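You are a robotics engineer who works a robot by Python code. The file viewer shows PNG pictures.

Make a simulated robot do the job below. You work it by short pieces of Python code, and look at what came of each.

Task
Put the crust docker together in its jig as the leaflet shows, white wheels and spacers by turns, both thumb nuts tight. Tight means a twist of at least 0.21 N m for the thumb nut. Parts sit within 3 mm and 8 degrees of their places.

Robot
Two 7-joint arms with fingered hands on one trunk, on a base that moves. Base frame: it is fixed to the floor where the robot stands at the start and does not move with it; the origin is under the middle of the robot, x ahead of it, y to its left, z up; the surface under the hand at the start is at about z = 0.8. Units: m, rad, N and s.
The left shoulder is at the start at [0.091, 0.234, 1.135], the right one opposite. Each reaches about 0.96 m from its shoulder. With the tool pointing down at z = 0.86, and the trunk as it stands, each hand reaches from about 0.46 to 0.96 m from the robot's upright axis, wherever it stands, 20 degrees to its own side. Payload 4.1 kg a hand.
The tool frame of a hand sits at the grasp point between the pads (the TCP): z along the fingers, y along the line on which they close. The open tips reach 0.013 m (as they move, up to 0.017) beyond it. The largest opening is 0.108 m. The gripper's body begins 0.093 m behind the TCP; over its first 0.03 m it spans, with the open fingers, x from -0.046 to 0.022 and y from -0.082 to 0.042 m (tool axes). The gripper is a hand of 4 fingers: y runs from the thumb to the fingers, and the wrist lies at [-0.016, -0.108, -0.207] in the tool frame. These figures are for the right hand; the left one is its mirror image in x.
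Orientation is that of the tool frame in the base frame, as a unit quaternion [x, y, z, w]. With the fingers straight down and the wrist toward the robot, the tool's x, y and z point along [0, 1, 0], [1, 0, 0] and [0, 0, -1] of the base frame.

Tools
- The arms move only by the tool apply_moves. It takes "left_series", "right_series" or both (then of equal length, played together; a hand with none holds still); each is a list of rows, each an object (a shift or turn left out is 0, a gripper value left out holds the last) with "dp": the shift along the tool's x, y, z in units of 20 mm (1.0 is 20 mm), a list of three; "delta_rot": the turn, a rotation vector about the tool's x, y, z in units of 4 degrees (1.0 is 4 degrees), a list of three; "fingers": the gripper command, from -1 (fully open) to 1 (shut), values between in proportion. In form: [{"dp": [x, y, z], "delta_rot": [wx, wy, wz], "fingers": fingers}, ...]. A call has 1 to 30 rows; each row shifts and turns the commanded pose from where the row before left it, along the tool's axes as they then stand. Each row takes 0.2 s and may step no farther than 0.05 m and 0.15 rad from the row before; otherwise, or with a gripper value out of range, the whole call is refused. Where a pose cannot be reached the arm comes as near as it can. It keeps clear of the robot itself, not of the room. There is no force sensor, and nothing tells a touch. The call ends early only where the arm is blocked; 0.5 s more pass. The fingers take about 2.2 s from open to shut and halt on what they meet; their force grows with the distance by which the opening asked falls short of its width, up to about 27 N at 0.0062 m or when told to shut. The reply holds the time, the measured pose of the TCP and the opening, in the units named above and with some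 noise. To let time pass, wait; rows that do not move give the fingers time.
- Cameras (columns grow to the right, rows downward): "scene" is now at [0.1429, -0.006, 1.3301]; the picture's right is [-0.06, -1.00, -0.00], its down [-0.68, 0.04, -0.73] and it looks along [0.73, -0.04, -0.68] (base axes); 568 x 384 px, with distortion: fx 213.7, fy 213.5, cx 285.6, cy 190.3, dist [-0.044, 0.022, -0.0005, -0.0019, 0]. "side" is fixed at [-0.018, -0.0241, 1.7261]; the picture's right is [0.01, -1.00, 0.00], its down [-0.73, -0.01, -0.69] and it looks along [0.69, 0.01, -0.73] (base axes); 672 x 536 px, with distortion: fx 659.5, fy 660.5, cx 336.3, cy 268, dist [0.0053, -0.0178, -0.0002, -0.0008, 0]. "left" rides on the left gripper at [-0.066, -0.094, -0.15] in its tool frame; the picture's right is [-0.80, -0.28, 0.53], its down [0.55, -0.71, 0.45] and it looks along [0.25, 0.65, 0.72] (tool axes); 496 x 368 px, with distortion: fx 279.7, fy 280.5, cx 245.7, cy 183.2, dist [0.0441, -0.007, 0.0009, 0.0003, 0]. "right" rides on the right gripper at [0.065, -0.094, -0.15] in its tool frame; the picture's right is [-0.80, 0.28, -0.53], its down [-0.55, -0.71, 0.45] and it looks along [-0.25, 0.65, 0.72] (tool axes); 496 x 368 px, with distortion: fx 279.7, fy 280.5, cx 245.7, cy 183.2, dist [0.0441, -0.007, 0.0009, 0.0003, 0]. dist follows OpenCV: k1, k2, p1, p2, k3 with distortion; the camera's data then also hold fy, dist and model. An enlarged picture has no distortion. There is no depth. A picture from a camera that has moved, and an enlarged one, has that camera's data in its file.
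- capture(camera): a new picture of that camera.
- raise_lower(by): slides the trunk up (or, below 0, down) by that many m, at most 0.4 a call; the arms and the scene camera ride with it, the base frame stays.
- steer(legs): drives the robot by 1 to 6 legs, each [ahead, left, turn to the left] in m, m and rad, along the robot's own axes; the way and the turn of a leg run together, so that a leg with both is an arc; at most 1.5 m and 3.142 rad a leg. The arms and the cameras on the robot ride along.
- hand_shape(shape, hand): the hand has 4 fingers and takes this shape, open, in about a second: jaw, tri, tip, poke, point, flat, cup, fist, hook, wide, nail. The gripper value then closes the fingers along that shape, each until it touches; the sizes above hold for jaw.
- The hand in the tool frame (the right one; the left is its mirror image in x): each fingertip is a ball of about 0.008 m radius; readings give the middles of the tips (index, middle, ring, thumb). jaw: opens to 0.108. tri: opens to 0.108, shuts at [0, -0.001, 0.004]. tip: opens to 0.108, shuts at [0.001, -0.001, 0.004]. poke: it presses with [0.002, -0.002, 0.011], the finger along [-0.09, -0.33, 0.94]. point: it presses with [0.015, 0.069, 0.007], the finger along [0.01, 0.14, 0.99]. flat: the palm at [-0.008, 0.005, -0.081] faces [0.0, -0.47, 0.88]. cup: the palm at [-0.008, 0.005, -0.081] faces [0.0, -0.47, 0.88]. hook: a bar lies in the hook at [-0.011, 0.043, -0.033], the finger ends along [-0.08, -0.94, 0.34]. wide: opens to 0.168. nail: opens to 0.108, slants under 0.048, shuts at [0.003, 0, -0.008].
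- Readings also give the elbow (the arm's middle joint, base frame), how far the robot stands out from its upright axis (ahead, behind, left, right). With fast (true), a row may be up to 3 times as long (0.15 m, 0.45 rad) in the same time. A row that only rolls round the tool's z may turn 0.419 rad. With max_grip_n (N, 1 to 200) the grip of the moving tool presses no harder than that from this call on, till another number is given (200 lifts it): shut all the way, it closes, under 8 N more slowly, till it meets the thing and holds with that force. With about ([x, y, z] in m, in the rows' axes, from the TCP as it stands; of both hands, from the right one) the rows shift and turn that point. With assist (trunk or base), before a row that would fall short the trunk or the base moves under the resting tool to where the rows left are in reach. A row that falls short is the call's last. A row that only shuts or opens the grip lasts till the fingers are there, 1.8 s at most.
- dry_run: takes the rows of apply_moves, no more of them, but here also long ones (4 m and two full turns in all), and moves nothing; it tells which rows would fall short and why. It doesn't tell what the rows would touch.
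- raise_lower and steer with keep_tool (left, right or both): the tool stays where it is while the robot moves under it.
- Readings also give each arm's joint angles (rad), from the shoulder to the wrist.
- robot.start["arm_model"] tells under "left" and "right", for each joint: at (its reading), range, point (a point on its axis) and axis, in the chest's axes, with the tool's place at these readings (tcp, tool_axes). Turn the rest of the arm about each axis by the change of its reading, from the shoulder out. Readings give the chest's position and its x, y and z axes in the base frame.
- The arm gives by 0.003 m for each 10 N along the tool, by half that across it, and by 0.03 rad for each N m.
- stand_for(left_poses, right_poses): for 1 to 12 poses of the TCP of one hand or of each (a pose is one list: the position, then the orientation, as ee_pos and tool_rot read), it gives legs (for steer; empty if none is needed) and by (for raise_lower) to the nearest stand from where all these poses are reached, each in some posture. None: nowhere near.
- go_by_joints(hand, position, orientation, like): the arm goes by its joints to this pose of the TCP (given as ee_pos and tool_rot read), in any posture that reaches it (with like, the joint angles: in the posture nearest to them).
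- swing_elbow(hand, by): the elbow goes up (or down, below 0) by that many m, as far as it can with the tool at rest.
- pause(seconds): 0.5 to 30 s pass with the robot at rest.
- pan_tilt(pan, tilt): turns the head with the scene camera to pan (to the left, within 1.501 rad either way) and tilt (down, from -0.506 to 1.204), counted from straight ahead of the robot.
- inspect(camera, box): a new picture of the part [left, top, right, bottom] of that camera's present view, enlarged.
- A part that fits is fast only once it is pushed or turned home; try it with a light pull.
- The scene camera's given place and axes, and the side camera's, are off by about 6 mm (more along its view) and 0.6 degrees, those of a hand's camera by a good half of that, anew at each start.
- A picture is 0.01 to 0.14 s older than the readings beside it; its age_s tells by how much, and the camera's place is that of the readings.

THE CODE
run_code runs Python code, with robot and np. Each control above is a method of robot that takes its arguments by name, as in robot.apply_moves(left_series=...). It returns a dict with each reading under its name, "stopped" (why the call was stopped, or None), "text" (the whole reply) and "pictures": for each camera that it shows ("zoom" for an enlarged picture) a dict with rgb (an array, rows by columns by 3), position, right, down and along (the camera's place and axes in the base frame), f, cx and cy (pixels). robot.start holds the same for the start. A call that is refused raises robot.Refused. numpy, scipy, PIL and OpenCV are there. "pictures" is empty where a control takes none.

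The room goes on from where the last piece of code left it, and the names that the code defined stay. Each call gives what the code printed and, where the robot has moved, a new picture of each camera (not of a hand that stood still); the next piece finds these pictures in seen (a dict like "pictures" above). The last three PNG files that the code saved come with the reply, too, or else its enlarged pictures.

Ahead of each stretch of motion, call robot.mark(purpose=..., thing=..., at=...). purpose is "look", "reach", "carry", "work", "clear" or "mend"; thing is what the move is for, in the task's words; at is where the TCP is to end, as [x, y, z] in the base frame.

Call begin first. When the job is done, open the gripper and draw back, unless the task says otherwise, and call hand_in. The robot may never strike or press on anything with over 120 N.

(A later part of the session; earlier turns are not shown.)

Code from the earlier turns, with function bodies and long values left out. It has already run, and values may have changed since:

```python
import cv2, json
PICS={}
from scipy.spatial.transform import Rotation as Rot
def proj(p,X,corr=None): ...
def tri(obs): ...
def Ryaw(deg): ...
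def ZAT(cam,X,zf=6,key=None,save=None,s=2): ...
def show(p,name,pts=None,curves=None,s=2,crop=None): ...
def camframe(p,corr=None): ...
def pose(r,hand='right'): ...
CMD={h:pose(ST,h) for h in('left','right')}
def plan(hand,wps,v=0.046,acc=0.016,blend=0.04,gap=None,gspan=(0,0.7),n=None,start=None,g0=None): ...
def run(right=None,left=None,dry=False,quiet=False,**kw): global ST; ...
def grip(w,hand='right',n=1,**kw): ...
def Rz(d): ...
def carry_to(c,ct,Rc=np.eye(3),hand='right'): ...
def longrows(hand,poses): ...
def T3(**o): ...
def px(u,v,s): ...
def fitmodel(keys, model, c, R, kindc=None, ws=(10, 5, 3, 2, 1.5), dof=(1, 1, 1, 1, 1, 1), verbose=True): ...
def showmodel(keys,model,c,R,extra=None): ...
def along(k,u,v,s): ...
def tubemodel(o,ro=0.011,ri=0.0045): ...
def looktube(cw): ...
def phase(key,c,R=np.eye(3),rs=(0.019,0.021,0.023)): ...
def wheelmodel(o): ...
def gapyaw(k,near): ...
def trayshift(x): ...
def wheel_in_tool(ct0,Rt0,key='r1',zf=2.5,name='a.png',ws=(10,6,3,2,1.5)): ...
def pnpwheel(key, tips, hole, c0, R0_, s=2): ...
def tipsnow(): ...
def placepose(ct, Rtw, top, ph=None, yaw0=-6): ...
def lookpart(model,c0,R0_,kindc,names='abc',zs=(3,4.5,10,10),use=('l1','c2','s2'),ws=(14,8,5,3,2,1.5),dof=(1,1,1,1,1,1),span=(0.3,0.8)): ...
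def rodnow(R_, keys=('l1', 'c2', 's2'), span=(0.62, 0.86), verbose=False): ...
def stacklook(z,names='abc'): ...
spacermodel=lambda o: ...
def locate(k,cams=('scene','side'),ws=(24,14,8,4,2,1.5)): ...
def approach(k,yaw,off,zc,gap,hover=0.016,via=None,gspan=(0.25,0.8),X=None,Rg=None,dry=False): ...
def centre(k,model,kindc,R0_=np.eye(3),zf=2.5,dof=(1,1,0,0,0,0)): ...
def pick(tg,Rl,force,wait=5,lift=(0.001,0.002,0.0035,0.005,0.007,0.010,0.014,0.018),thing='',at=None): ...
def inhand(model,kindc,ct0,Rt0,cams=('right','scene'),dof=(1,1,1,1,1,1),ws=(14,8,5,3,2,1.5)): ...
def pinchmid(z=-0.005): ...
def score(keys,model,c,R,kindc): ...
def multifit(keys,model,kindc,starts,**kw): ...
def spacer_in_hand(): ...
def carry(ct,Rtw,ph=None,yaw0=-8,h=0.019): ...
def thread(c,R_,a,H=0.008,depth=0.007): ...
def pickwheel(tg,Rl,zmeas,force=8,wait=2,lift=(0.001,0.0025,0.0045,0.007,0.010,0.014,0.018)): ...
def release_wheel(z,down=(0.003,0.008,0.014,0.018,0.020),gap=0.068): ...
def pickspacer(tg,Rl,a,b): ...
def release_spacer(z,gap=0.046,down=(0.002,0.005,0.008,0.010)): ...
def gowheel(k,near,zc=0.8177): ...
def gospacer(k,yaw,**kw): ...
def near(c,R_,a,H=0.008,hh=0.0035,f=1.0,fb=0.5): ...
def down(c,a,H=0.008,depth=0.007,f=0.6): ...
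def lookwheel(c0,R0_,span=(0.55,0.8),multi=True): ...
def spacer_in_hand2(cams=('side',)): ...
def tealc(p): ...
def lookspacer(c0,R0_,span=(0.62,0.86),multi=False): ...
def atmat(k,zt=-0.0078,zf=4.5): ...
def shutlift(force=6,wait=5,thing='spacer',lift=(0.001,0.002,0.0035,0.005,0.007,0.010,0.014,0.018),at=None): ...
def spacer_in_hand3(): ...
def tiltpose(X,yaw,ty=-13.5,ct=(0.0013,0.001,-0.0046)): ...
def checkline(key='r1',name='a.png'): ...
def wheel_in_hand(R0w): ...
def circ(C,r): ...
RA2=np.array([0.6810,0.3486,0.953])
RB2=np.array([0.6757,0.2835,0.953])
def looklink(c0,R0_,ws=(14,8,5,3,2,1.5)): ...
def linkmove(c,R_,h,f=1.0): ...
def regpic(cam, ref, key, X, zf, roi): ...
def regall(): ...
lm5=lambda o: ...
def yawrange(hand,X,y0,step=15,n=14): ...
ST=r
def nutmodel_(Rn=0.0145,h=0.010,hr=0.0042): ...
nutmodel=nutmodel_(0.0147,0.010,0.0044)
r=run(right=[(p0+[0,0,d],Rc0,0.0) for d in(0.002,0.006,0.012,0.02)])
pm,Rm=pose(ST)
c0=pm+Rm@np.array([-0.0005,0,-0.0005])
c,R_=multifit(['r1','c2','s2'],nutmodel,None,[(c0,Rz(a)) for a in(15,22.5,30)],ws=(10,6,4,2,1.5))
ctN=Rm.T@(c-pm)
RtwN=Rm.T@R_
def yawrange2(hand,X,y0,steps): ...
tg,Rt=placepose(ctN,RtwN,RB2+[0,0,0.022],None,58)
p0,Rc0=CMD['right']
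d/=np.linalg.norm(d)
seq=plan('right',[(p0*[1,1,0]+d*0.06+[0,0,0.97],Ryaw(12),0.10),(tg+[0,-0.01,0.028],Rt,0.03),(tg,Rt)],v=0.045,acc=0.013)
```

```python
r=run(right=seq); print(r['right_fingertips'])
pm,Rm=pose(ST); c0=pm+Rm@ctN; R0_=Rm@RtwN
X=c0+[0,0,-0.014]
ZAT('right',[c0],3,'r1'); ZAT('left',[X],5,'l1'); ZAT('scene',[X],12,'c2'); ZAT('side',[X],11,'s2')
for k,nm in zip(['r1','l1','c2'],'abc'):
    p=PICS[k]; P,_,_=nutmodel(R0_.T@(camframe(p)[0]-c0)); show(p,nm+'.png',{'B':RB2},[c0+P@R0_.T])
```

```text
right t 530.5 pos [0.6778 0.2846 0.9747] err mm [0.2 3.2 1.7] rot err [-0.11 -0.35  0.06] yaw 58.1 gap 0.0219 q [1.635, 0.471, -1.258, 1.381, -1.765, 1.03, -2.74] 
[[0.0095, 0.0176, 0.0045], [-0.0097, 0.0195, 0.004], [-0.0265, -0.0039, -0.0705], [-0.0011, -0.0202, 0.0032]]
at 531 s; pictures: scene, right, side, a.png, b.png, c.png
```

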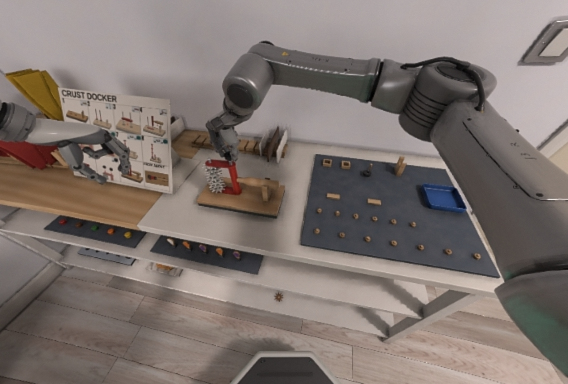

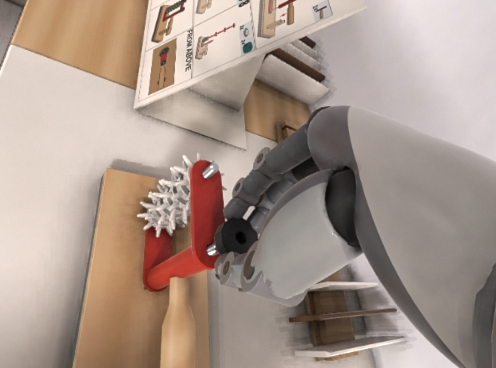

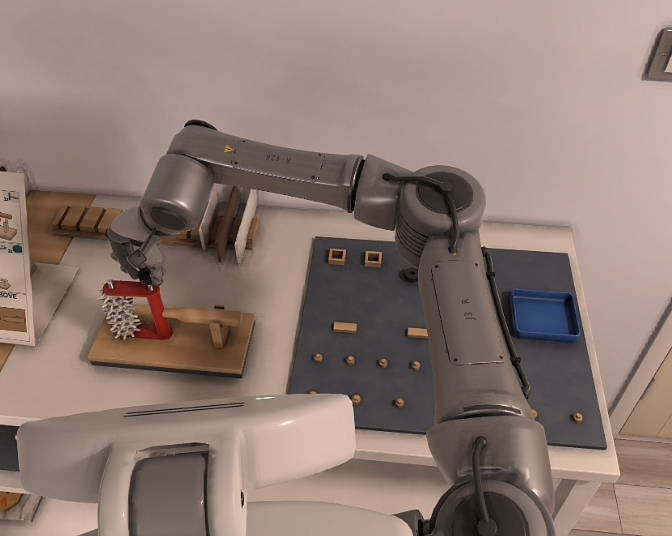

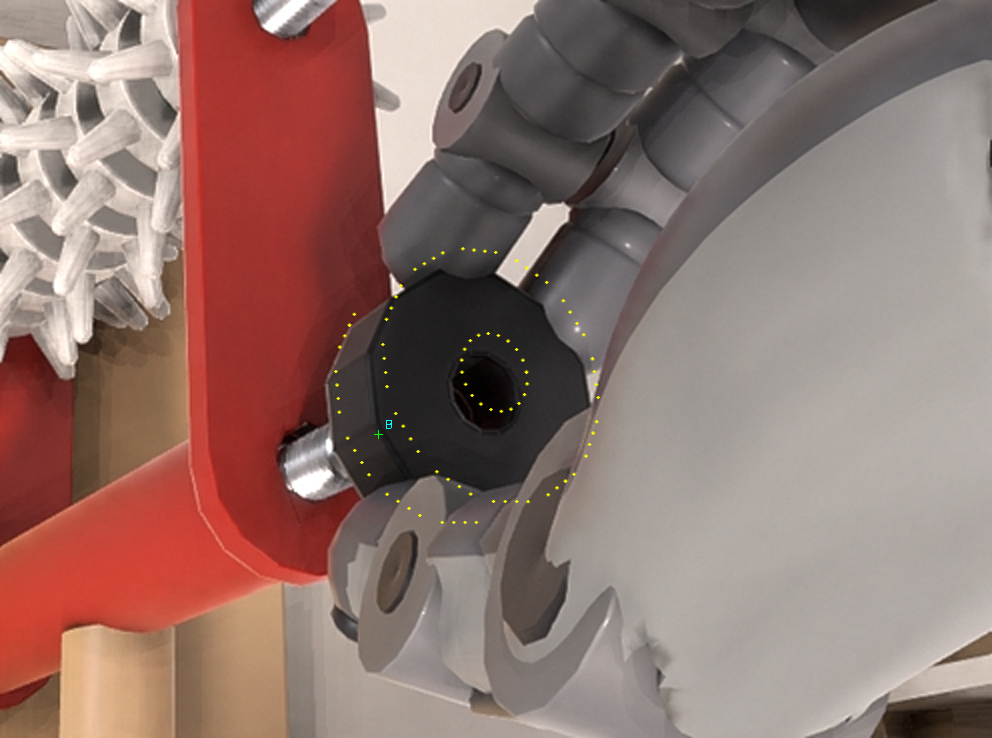

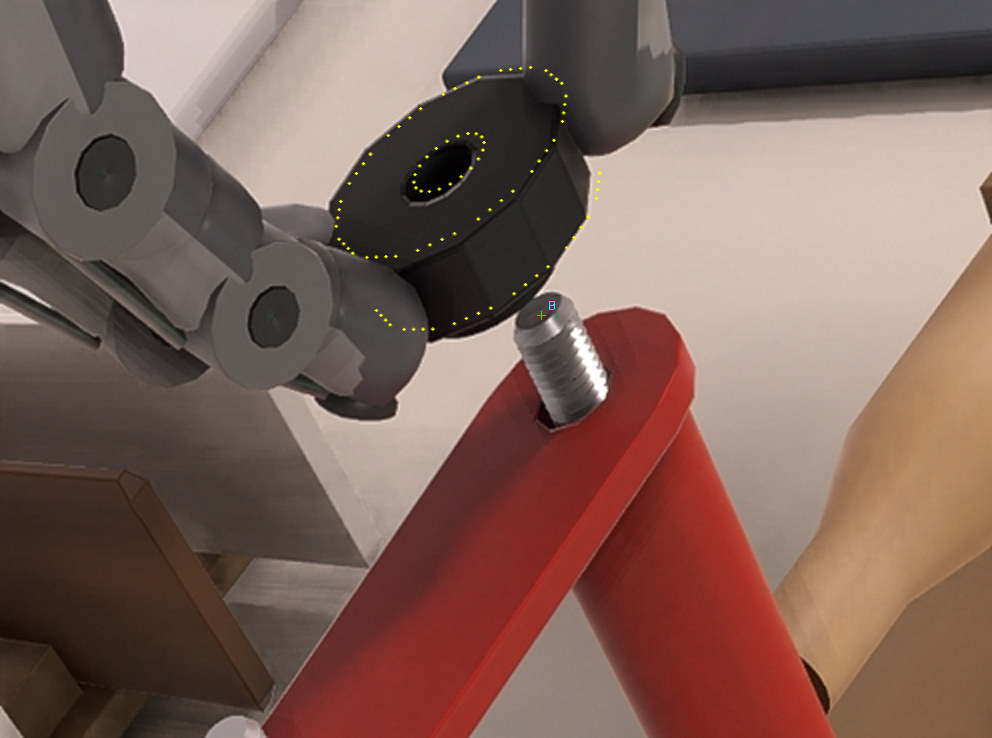

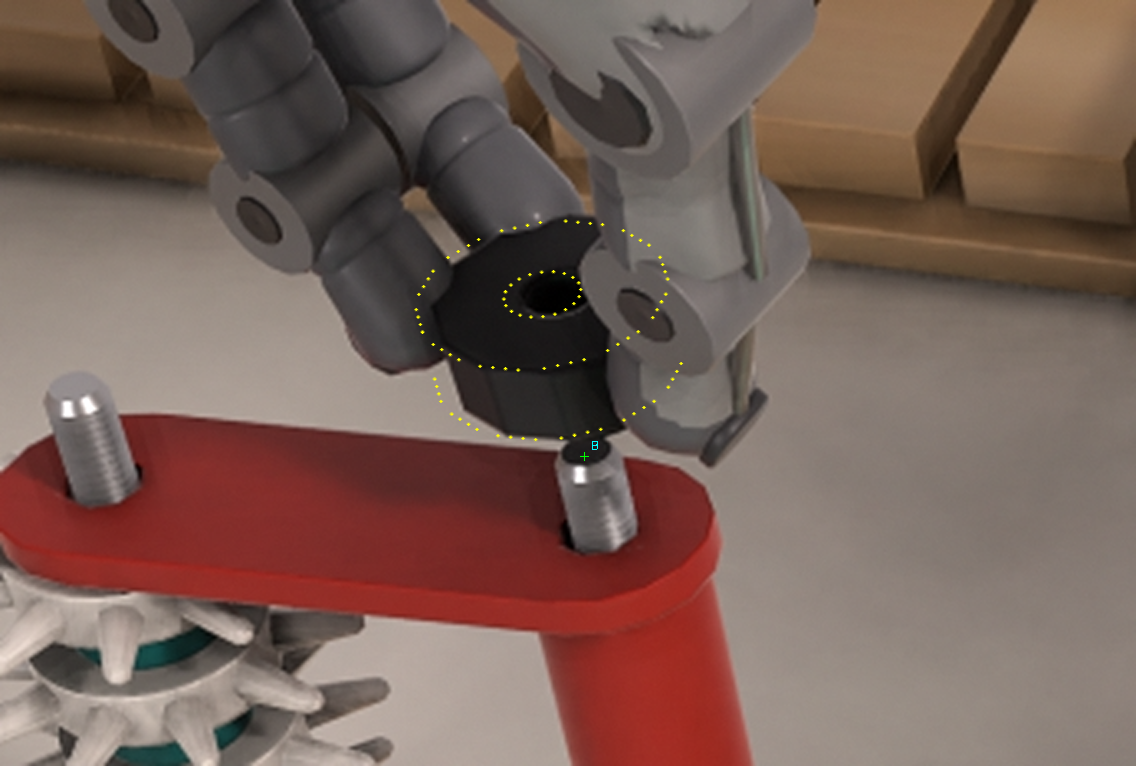

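```python
def anchor(key,T,uv,s=2):
    p=PICS[key]; d=px(*uv,s)-proj(p,np.array(T)); p['cx']+=d[0]; p['cy']+=d[1]; print(key,'shift',d.round(1))
ZAT('left',[X],6,'l1'); ZAT('scene',[X],16,'c2'); ZAT('side',[X],16,'s2')
def rodcurves(T): return [circ(T,0.003),circ(T-[0,0,0.001],0.004),circ(T-[0,0,0.0105],0.004)]
for k,nm in zip(['l1','c2','s2'],'abc'): show(PICS[k],nm+'.png',{'B':RB2},rodcurves(RB2),s=2 if k!='s2' else 1.5)
```

```text
at 531 s; pictures: a.png, b.png, c.png
```

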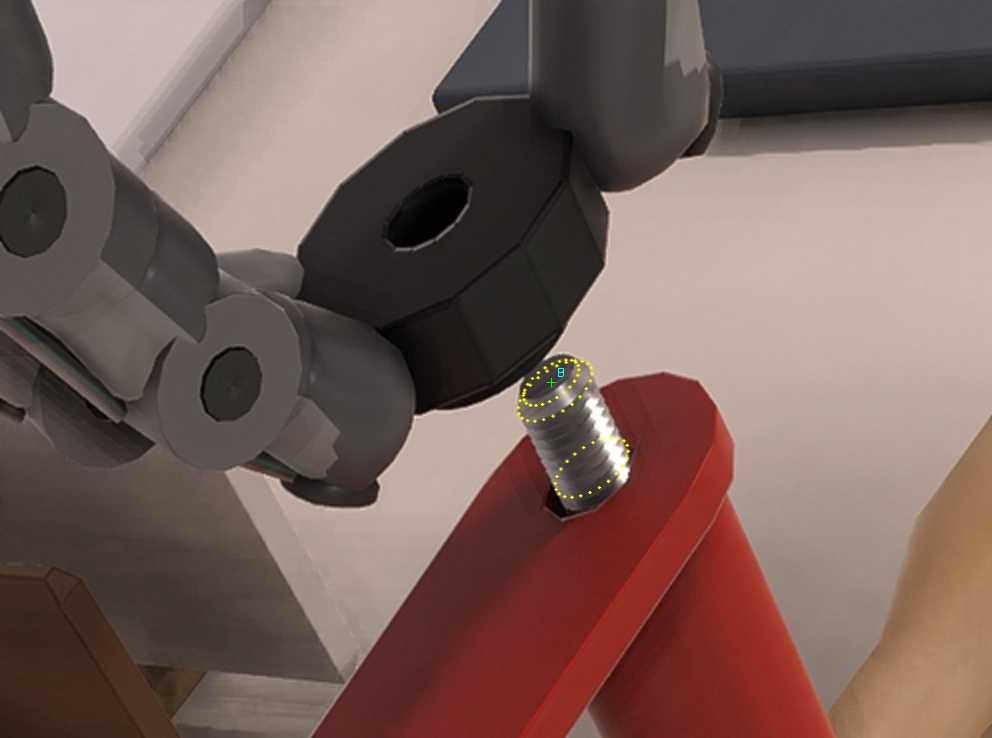

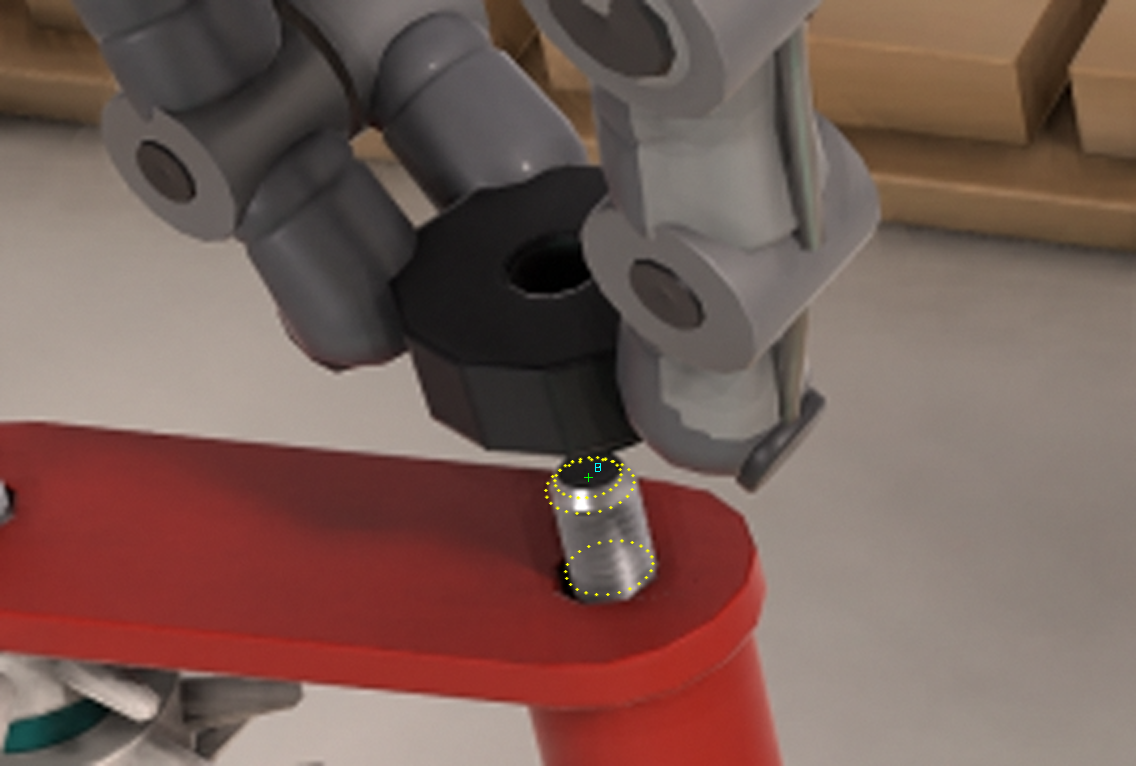

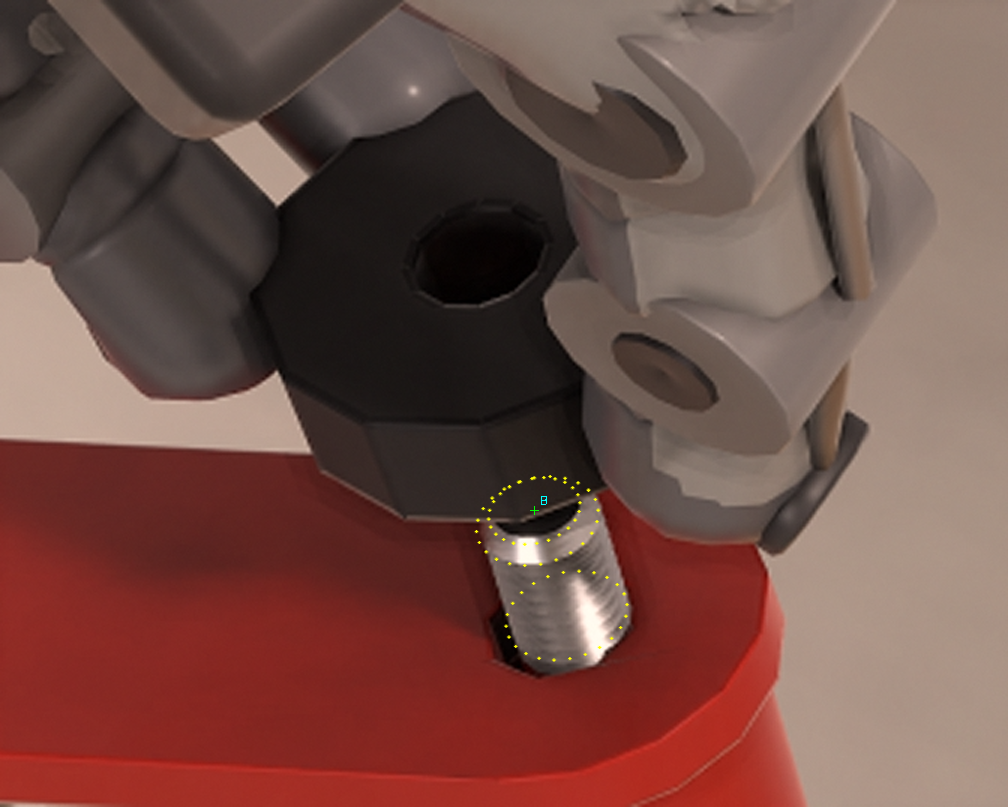

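```python
anchor('l1',RB2,(552,378)); anchor('c2',RB2,(590,470)); anchor('s2',RB2,(534,503),1.5)
obs=[(PICS['l1'],px(429,212,2)),(PICS['c2'],px(555,264,2)),(PICS['s2'],px(479,253,1.5))]
c1=tri(obs); print(c1)
c1=c1[0] if isinstance(c1,tuple) else c1
c,R_=multifit(['l1','c2','s2'],nutmodel,None,[(c1,Rz(a)@R0_) for a in(-10,-5,0,5,10)],ws=(8,5,3,2,1.5))
showmodel(['l1','c2','s2'],nutmodel,c,R_,{'B':RB2})
print('top-tip',((c-RB2)*1000).round(1),'bottom-tip',((c-0.015*R_[:,2]-RB2)*1000).round(1),'normal',R_[:,2].round(3),'in tool',(Rm.T@(c-pm)*1000).round(1),(Rm.T@R_[:,2]).round(3))
```

```text
l1 shift [ 0.7 -2.1]
c2 shift [ 1.2 -3.6]
s2 shift [ 0.1 -4.9]
[0.6801 0.2841 0.9731]
score 107.0
top-tip [ 3.8  0.7 20.3] bottom-tip [ 4.8 -0.4  5.3] normal [-0.067  0.074  0.995] in tool [-1.6  0.6  1.6] [ 0.034  0.03  -0.999]
at 531 s; pictures: a.png, b.png, c.png
```

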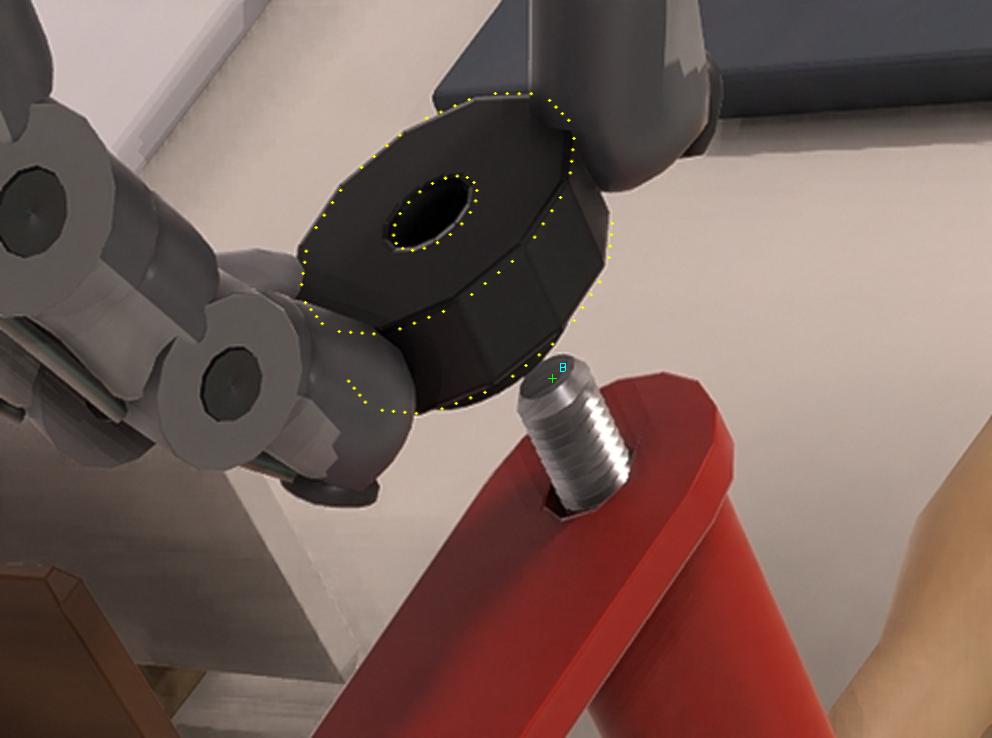

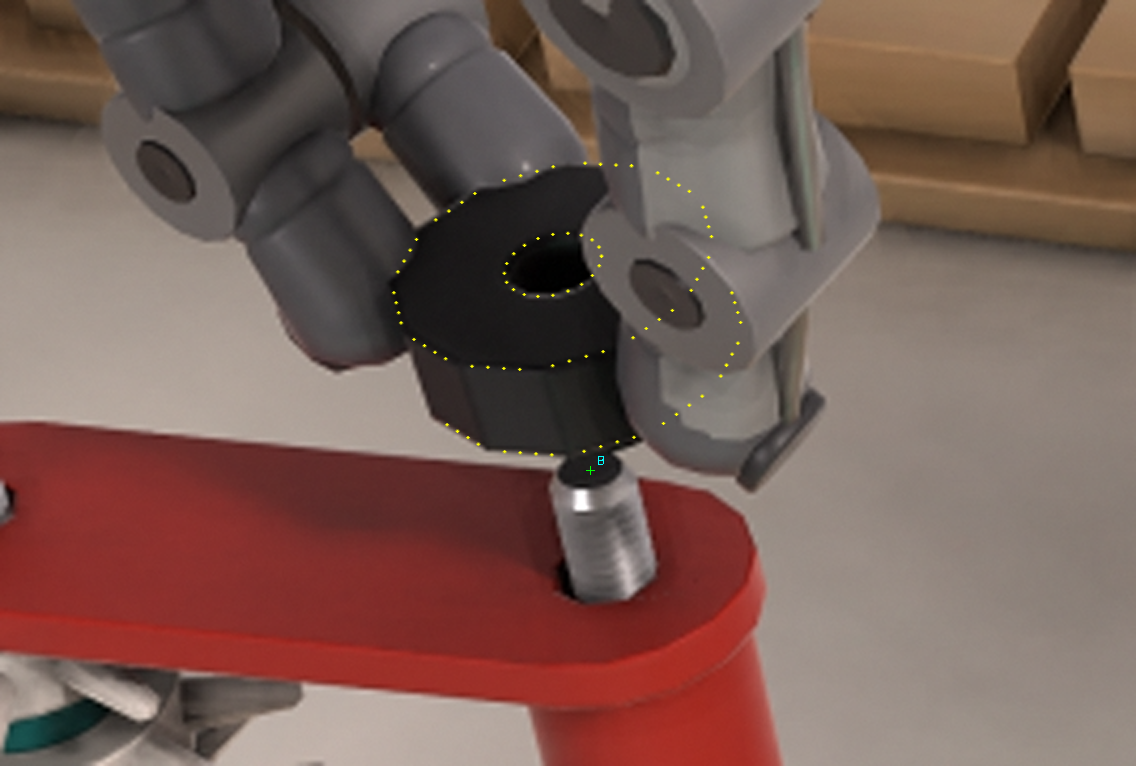

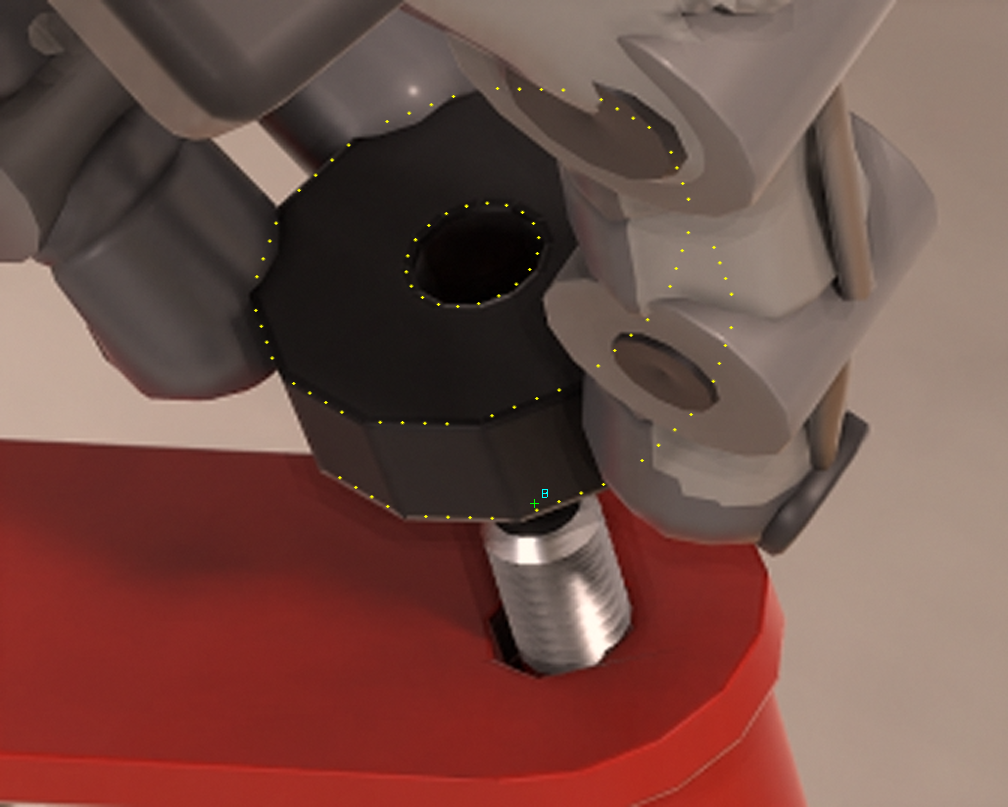

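```python
c0,R0_=near(c,R_,RB2,H=0.015,hh=0.003,f=0.9,fb=0.0)
def nutpics(T,dz=0.006,zs=(6,16,16)):
    X=T+[0,0,dz]
    ZAT('left',[X],zs[0],'l1'); ZAT('scene',[X],zs[1],'c2'); ZAT('side',[X],zs[2],'s2'); ZAT('right',[X+[0,0,0.004]],3.5,'r1')
def anchor_t(key,ref,T,roi):
    # shift the new picture so that a static patch (roi, in shown px of the reference) falls where it did in the anchored reference
    p,q=PICS[key],PICS[ref]; s=1.5 if p['cam']=='side' else 2
    g=lambda a: cv2.cvtColor(a['rgb'],cv2.COLOR_RGB2GRAY).astype('float32')
    x0,y0,x1,y1=[int(v/s) for v in roi]; m=cv2.matchTemplate(g(p),g(q)[y0:y1,x0:x1],cv2.TM_CCOEFF_NORMED); _,mx,_,(u,v)=cv2.minMaxLoc(m)
    du=0.5*(m[v,u-1]-m[v,u+1])/(m[v,u-1]-2*m[v,u]+m[v,u+1]); dv=0.5*(m[v-1,u]-m[v+1,u])/(m[v-1,u]-2*m[v,u]+m[v+1,u])
    d=proj(q,np.array(T))+[u+du-x0,v+dv-y0]-proj(p,np.array(T)); p['cx']+=d[0]; p['cy']+=d[1]; print(key,'shift',d.round(1),'match %.2f'%mx)
for k in('l1','c2','s2'): PICS[k+'B']=PICS[k]
ROIB={'l1':(540,440,750,620),'c2':(540,560,780,720),'s2':(480,620,800,790)}
nutpics(RB2)
for k in ROIB: anchor_t(k,k+'B',RB2,ROIB[k])
c,R_=multifit(['l1','c2','s2'],nutmodel,None,[(c0+d,R0_) for d in([0,0,0],[0.001,0,0],[-0.001,0,0],[0,0.001,0],[0,-0.001,0])],ws=(12,8,5,3,2,1.5))
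showmodel(['l1','c2','s2'],nutmodel,c,R_,{'B':RB2}); pm,Rm=pose(ST)
print('top-tip',((c-RB2)*1000).round(1),'bottom-tip',((c-0.015*R_[:,2]-RB2)*1000).round(1),'normal',R_[:,2].round(3),'in tool',(Rm.T@(c-pm)*1000).round(1),(Rm.T@R_[:,2]).round(3))
```

```text
right t 532.4 pos [0.6725 0.2832 0.9709] err mm [-1.1  2.4  0.2] rot err [-0.33 -0.06 -0.01] yaw 57.9 gap 0.0215 q [1.588, 0.492, -1.229, 1.389, -1.723, 0.991, -2.754] 
l1 shift [ 1.5 -1.3] match 0.67
c2 shift [ 1.2 -4.3] match 0.86
s2 shift [ 0.3 -5. ] match 0.67
score 102.2
top-tip [-1.1 -0.5 17.7] bottom-tip [-1.1 -0.   2.7] normal [ 0.    -0.034  0.999] in tool [-1.9  0.9  0.2] [ 0.008 -0.007 -1.   ]
at 532 s; pictures: scene, right, side, a.png, b.png, c.png
```

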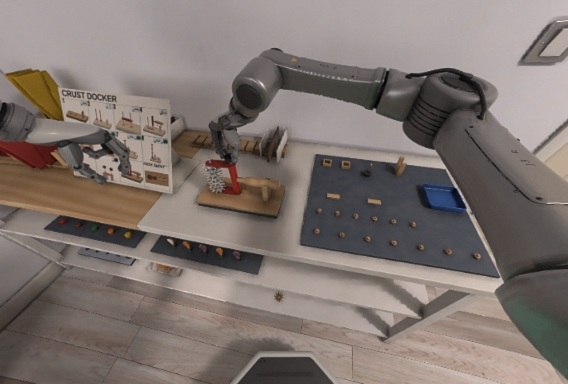

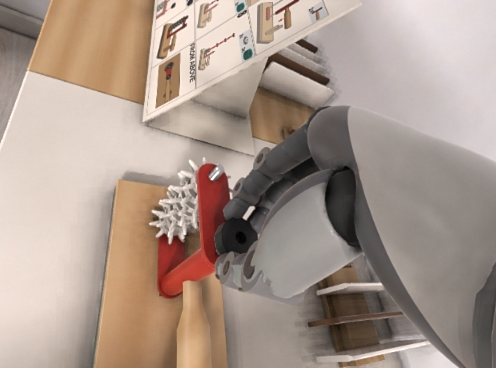

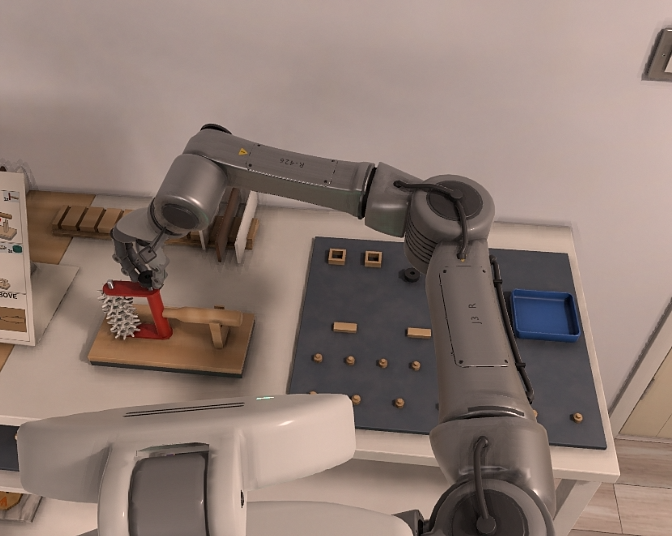

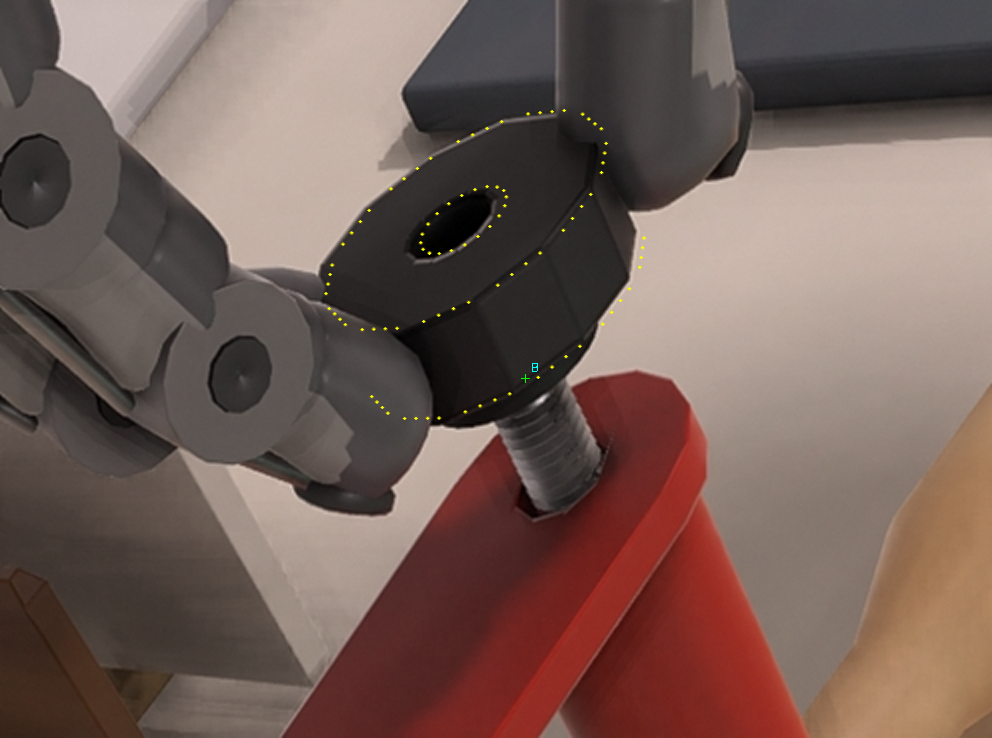

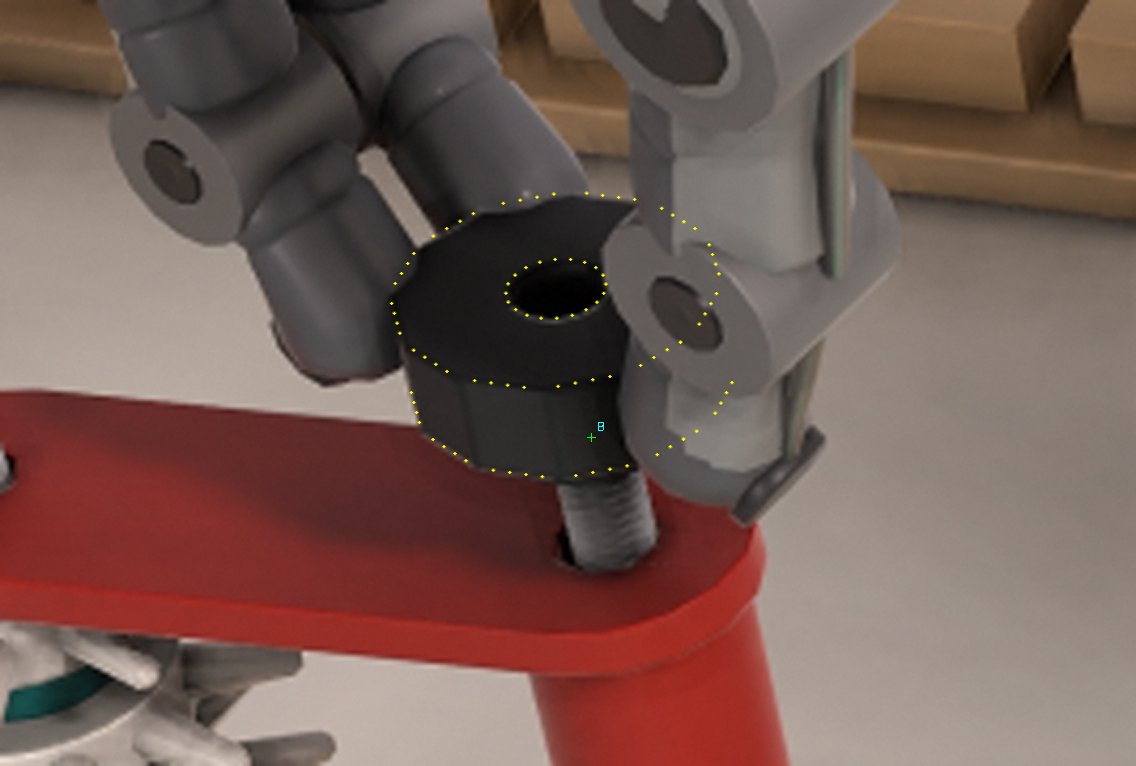

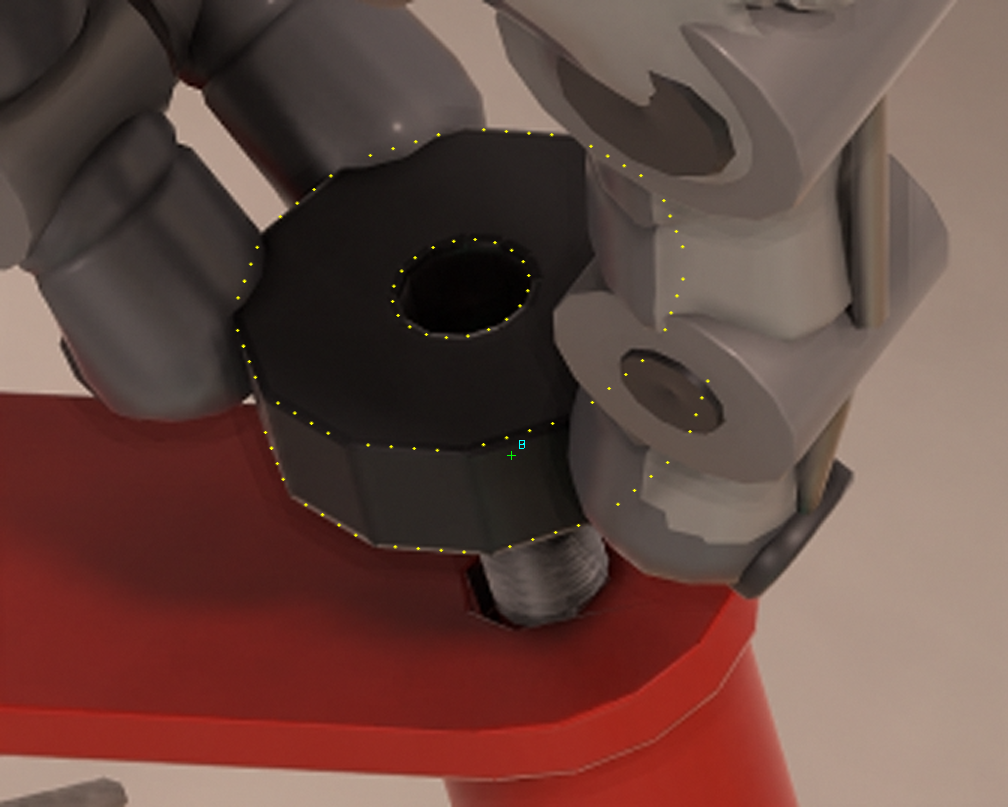

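```python
c1=tri([(PICS['l1'],px(454,228,2)),(PICS['c2'],px(558,289,2)),(PICS['s2'],px(466,287,1.5))]); print(((c1-RB2)*1000).round(1))
c,R_=fitmodel(['l1','c2','s2'],nutmodel,c1,R_,None,ws=(3,2,1.5))
print('top-tip',((c-RB2)*1000).round(1),'bottom-tip',((c-0.015*R_[:,2]-RB2)*1000).round(1),'normal',R_[:,2].round(3),'in tool',(Rm.T@(c-pm)*1000).round(1),(Rm.T@R_[:,2]).round(3))
showmodel(['l1'],nutmodel,c,R_,{'B':RB2})
p=PICS['r1']; P,_,_=nutmodel(R_.T@(camframe(p)[0]-c)); show(p,'b.png',{'B':RB2,'B0':RB2-[0,0,0.0105]},[c+P@R_.T])
print(np.degrees(Rot.from_matrix(CMD['right'][1]@Ryaw(58).T).as_rotvec()))
```

```text
[ 0.  -0.3 16.8]
c [0.6754 0.2831 0.9701] n [('left', 67), ('scene', 79), ('side', 72)] med res 0.23
top-tip [-0.3 -0.4 17.1] bottom-tip [-0.6  0.   2.1] normal [ 0.014 -0.032  0.999] in tool [-2.5  1.4  0.7] [-0.002  0.002 -1.   ]
[ 2.1899  0.7168 -0.0422]
at 532 s; pictures: a.png, b.png
```

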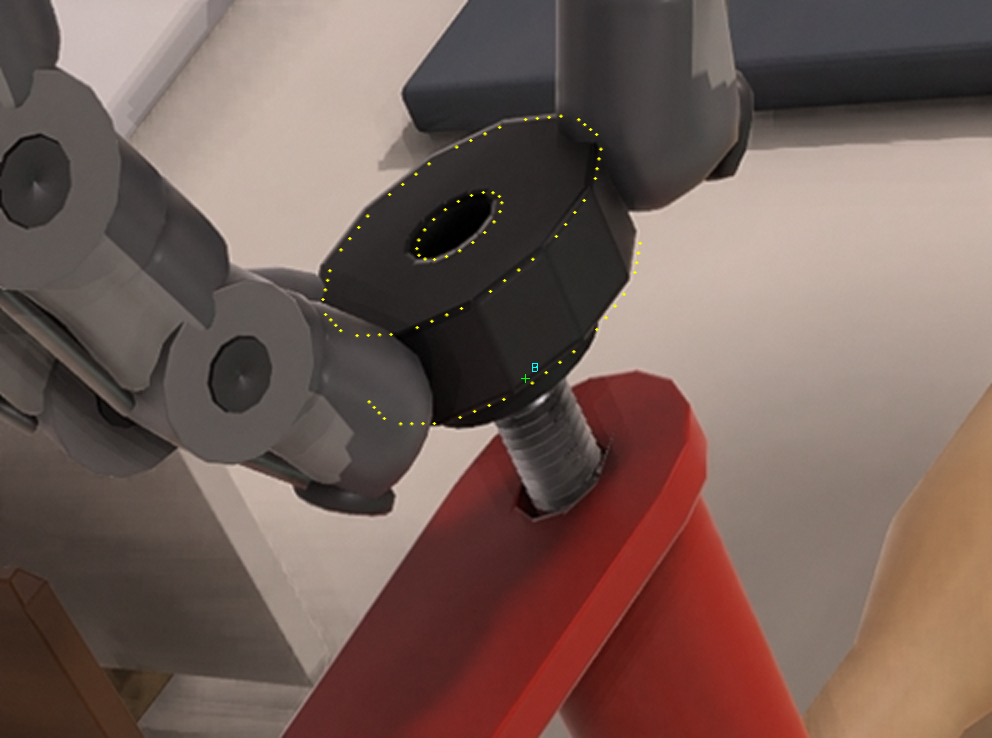

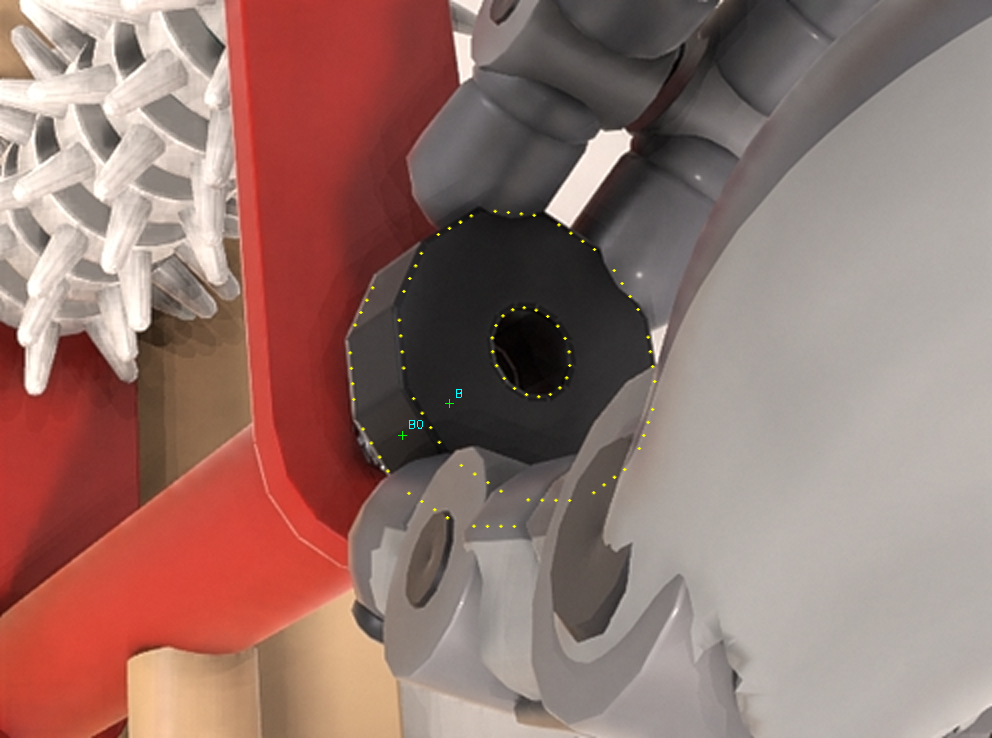

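```python
ctN=np.array([-0.002,0.0008,0.0005])
b=c-0.015*R_[:,2]; p0,Rc0=CMD['right']; Rc=Ryaw(58)@Rc0.T
q,Rn=carry_to(b,RB2+[0,0,0.0021],Rc)
r=run(right=[(p0+(q-p0)*0.6+[0,0,-0.0004],Rot.from_rotvec(Rot.from_matrix(Rc).as_rotvec()*0.6).as_matrix()@Rc0,0.0)]+[(q+[0,0,-z],Rn,0.0) for z in(0.001,0.002,0.0032,0.0044)]); print(r['right_fingertips'])
def nutlook(T,ROI,tag,c0,R0_,keys=('l1','c2','s2'),ws=(10,6,4,2,1.5),spin=(0,)):
    nutpics(T)
    for k in keys: anchor_t(k,k+tag,T,ROI[k])
    c,R_=multifit(list(keys),nutmodel,None,[(c0+d,Rz(a)@R0_) for a in spin for d in([0,0,0],[0,0,0.001],[0,0,-0.001],[0.001,0,0],[-0.001,0,0])],ws=ws)
    showmodel(['l1','c2','s2'],nutmodel,c,R_,{'T':T}); pm,Rm=pose(ST)
    print('top-tip',((c-T)*1000).round(1),'normal',R_[:,2].round(3),'phase %.1f'%(np.degrees(np.arctan2(R_[1,0],R_[0,0]))%30),'in tool',(Rm.T@(c-pm)*1000).round(1)); return c,R_
ROIB={'l1':(560,520,750,700),'c2':(540,620,780,740),'s2':(480,690,800,800)}
c,R_=nutlook(RB2,ROIB,'B',RB2+[0,0,0.0135],Rc@R_)
```

```text
right t 533.9 pos [0.6733 0.2842 0.9685] err mm [-0.7  2.8  2.2] rot err [ 0.   -0.    0.06] yaw 58.1 gap 0.0218 q [1.604, 0.475, -1.244, 1.375, -1.73, 1.014, -2.754] 
[[0.0095, 0.0176, 0.0045], [-0.0097, 0.0195, 0.004], [-0.0265, -0.0039, -0.0705], [-0.0011, -0.0202, 0.0032]]
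l1 shift [ 3.  -1.7] match 0.92
c2 shift [ 1.8 -3.4] match 0.98
s2 shift [ 0.5 -5.1] match 0.98
score 96.0
top-tip [-1.2  1.  13.8] normal [-0.006  0.026  1.   ] phase 11.7 in tool [-0.9  0.9  1.7]
at 534 s; pictures: scene, right, side, a.png, b.png, c.png
```

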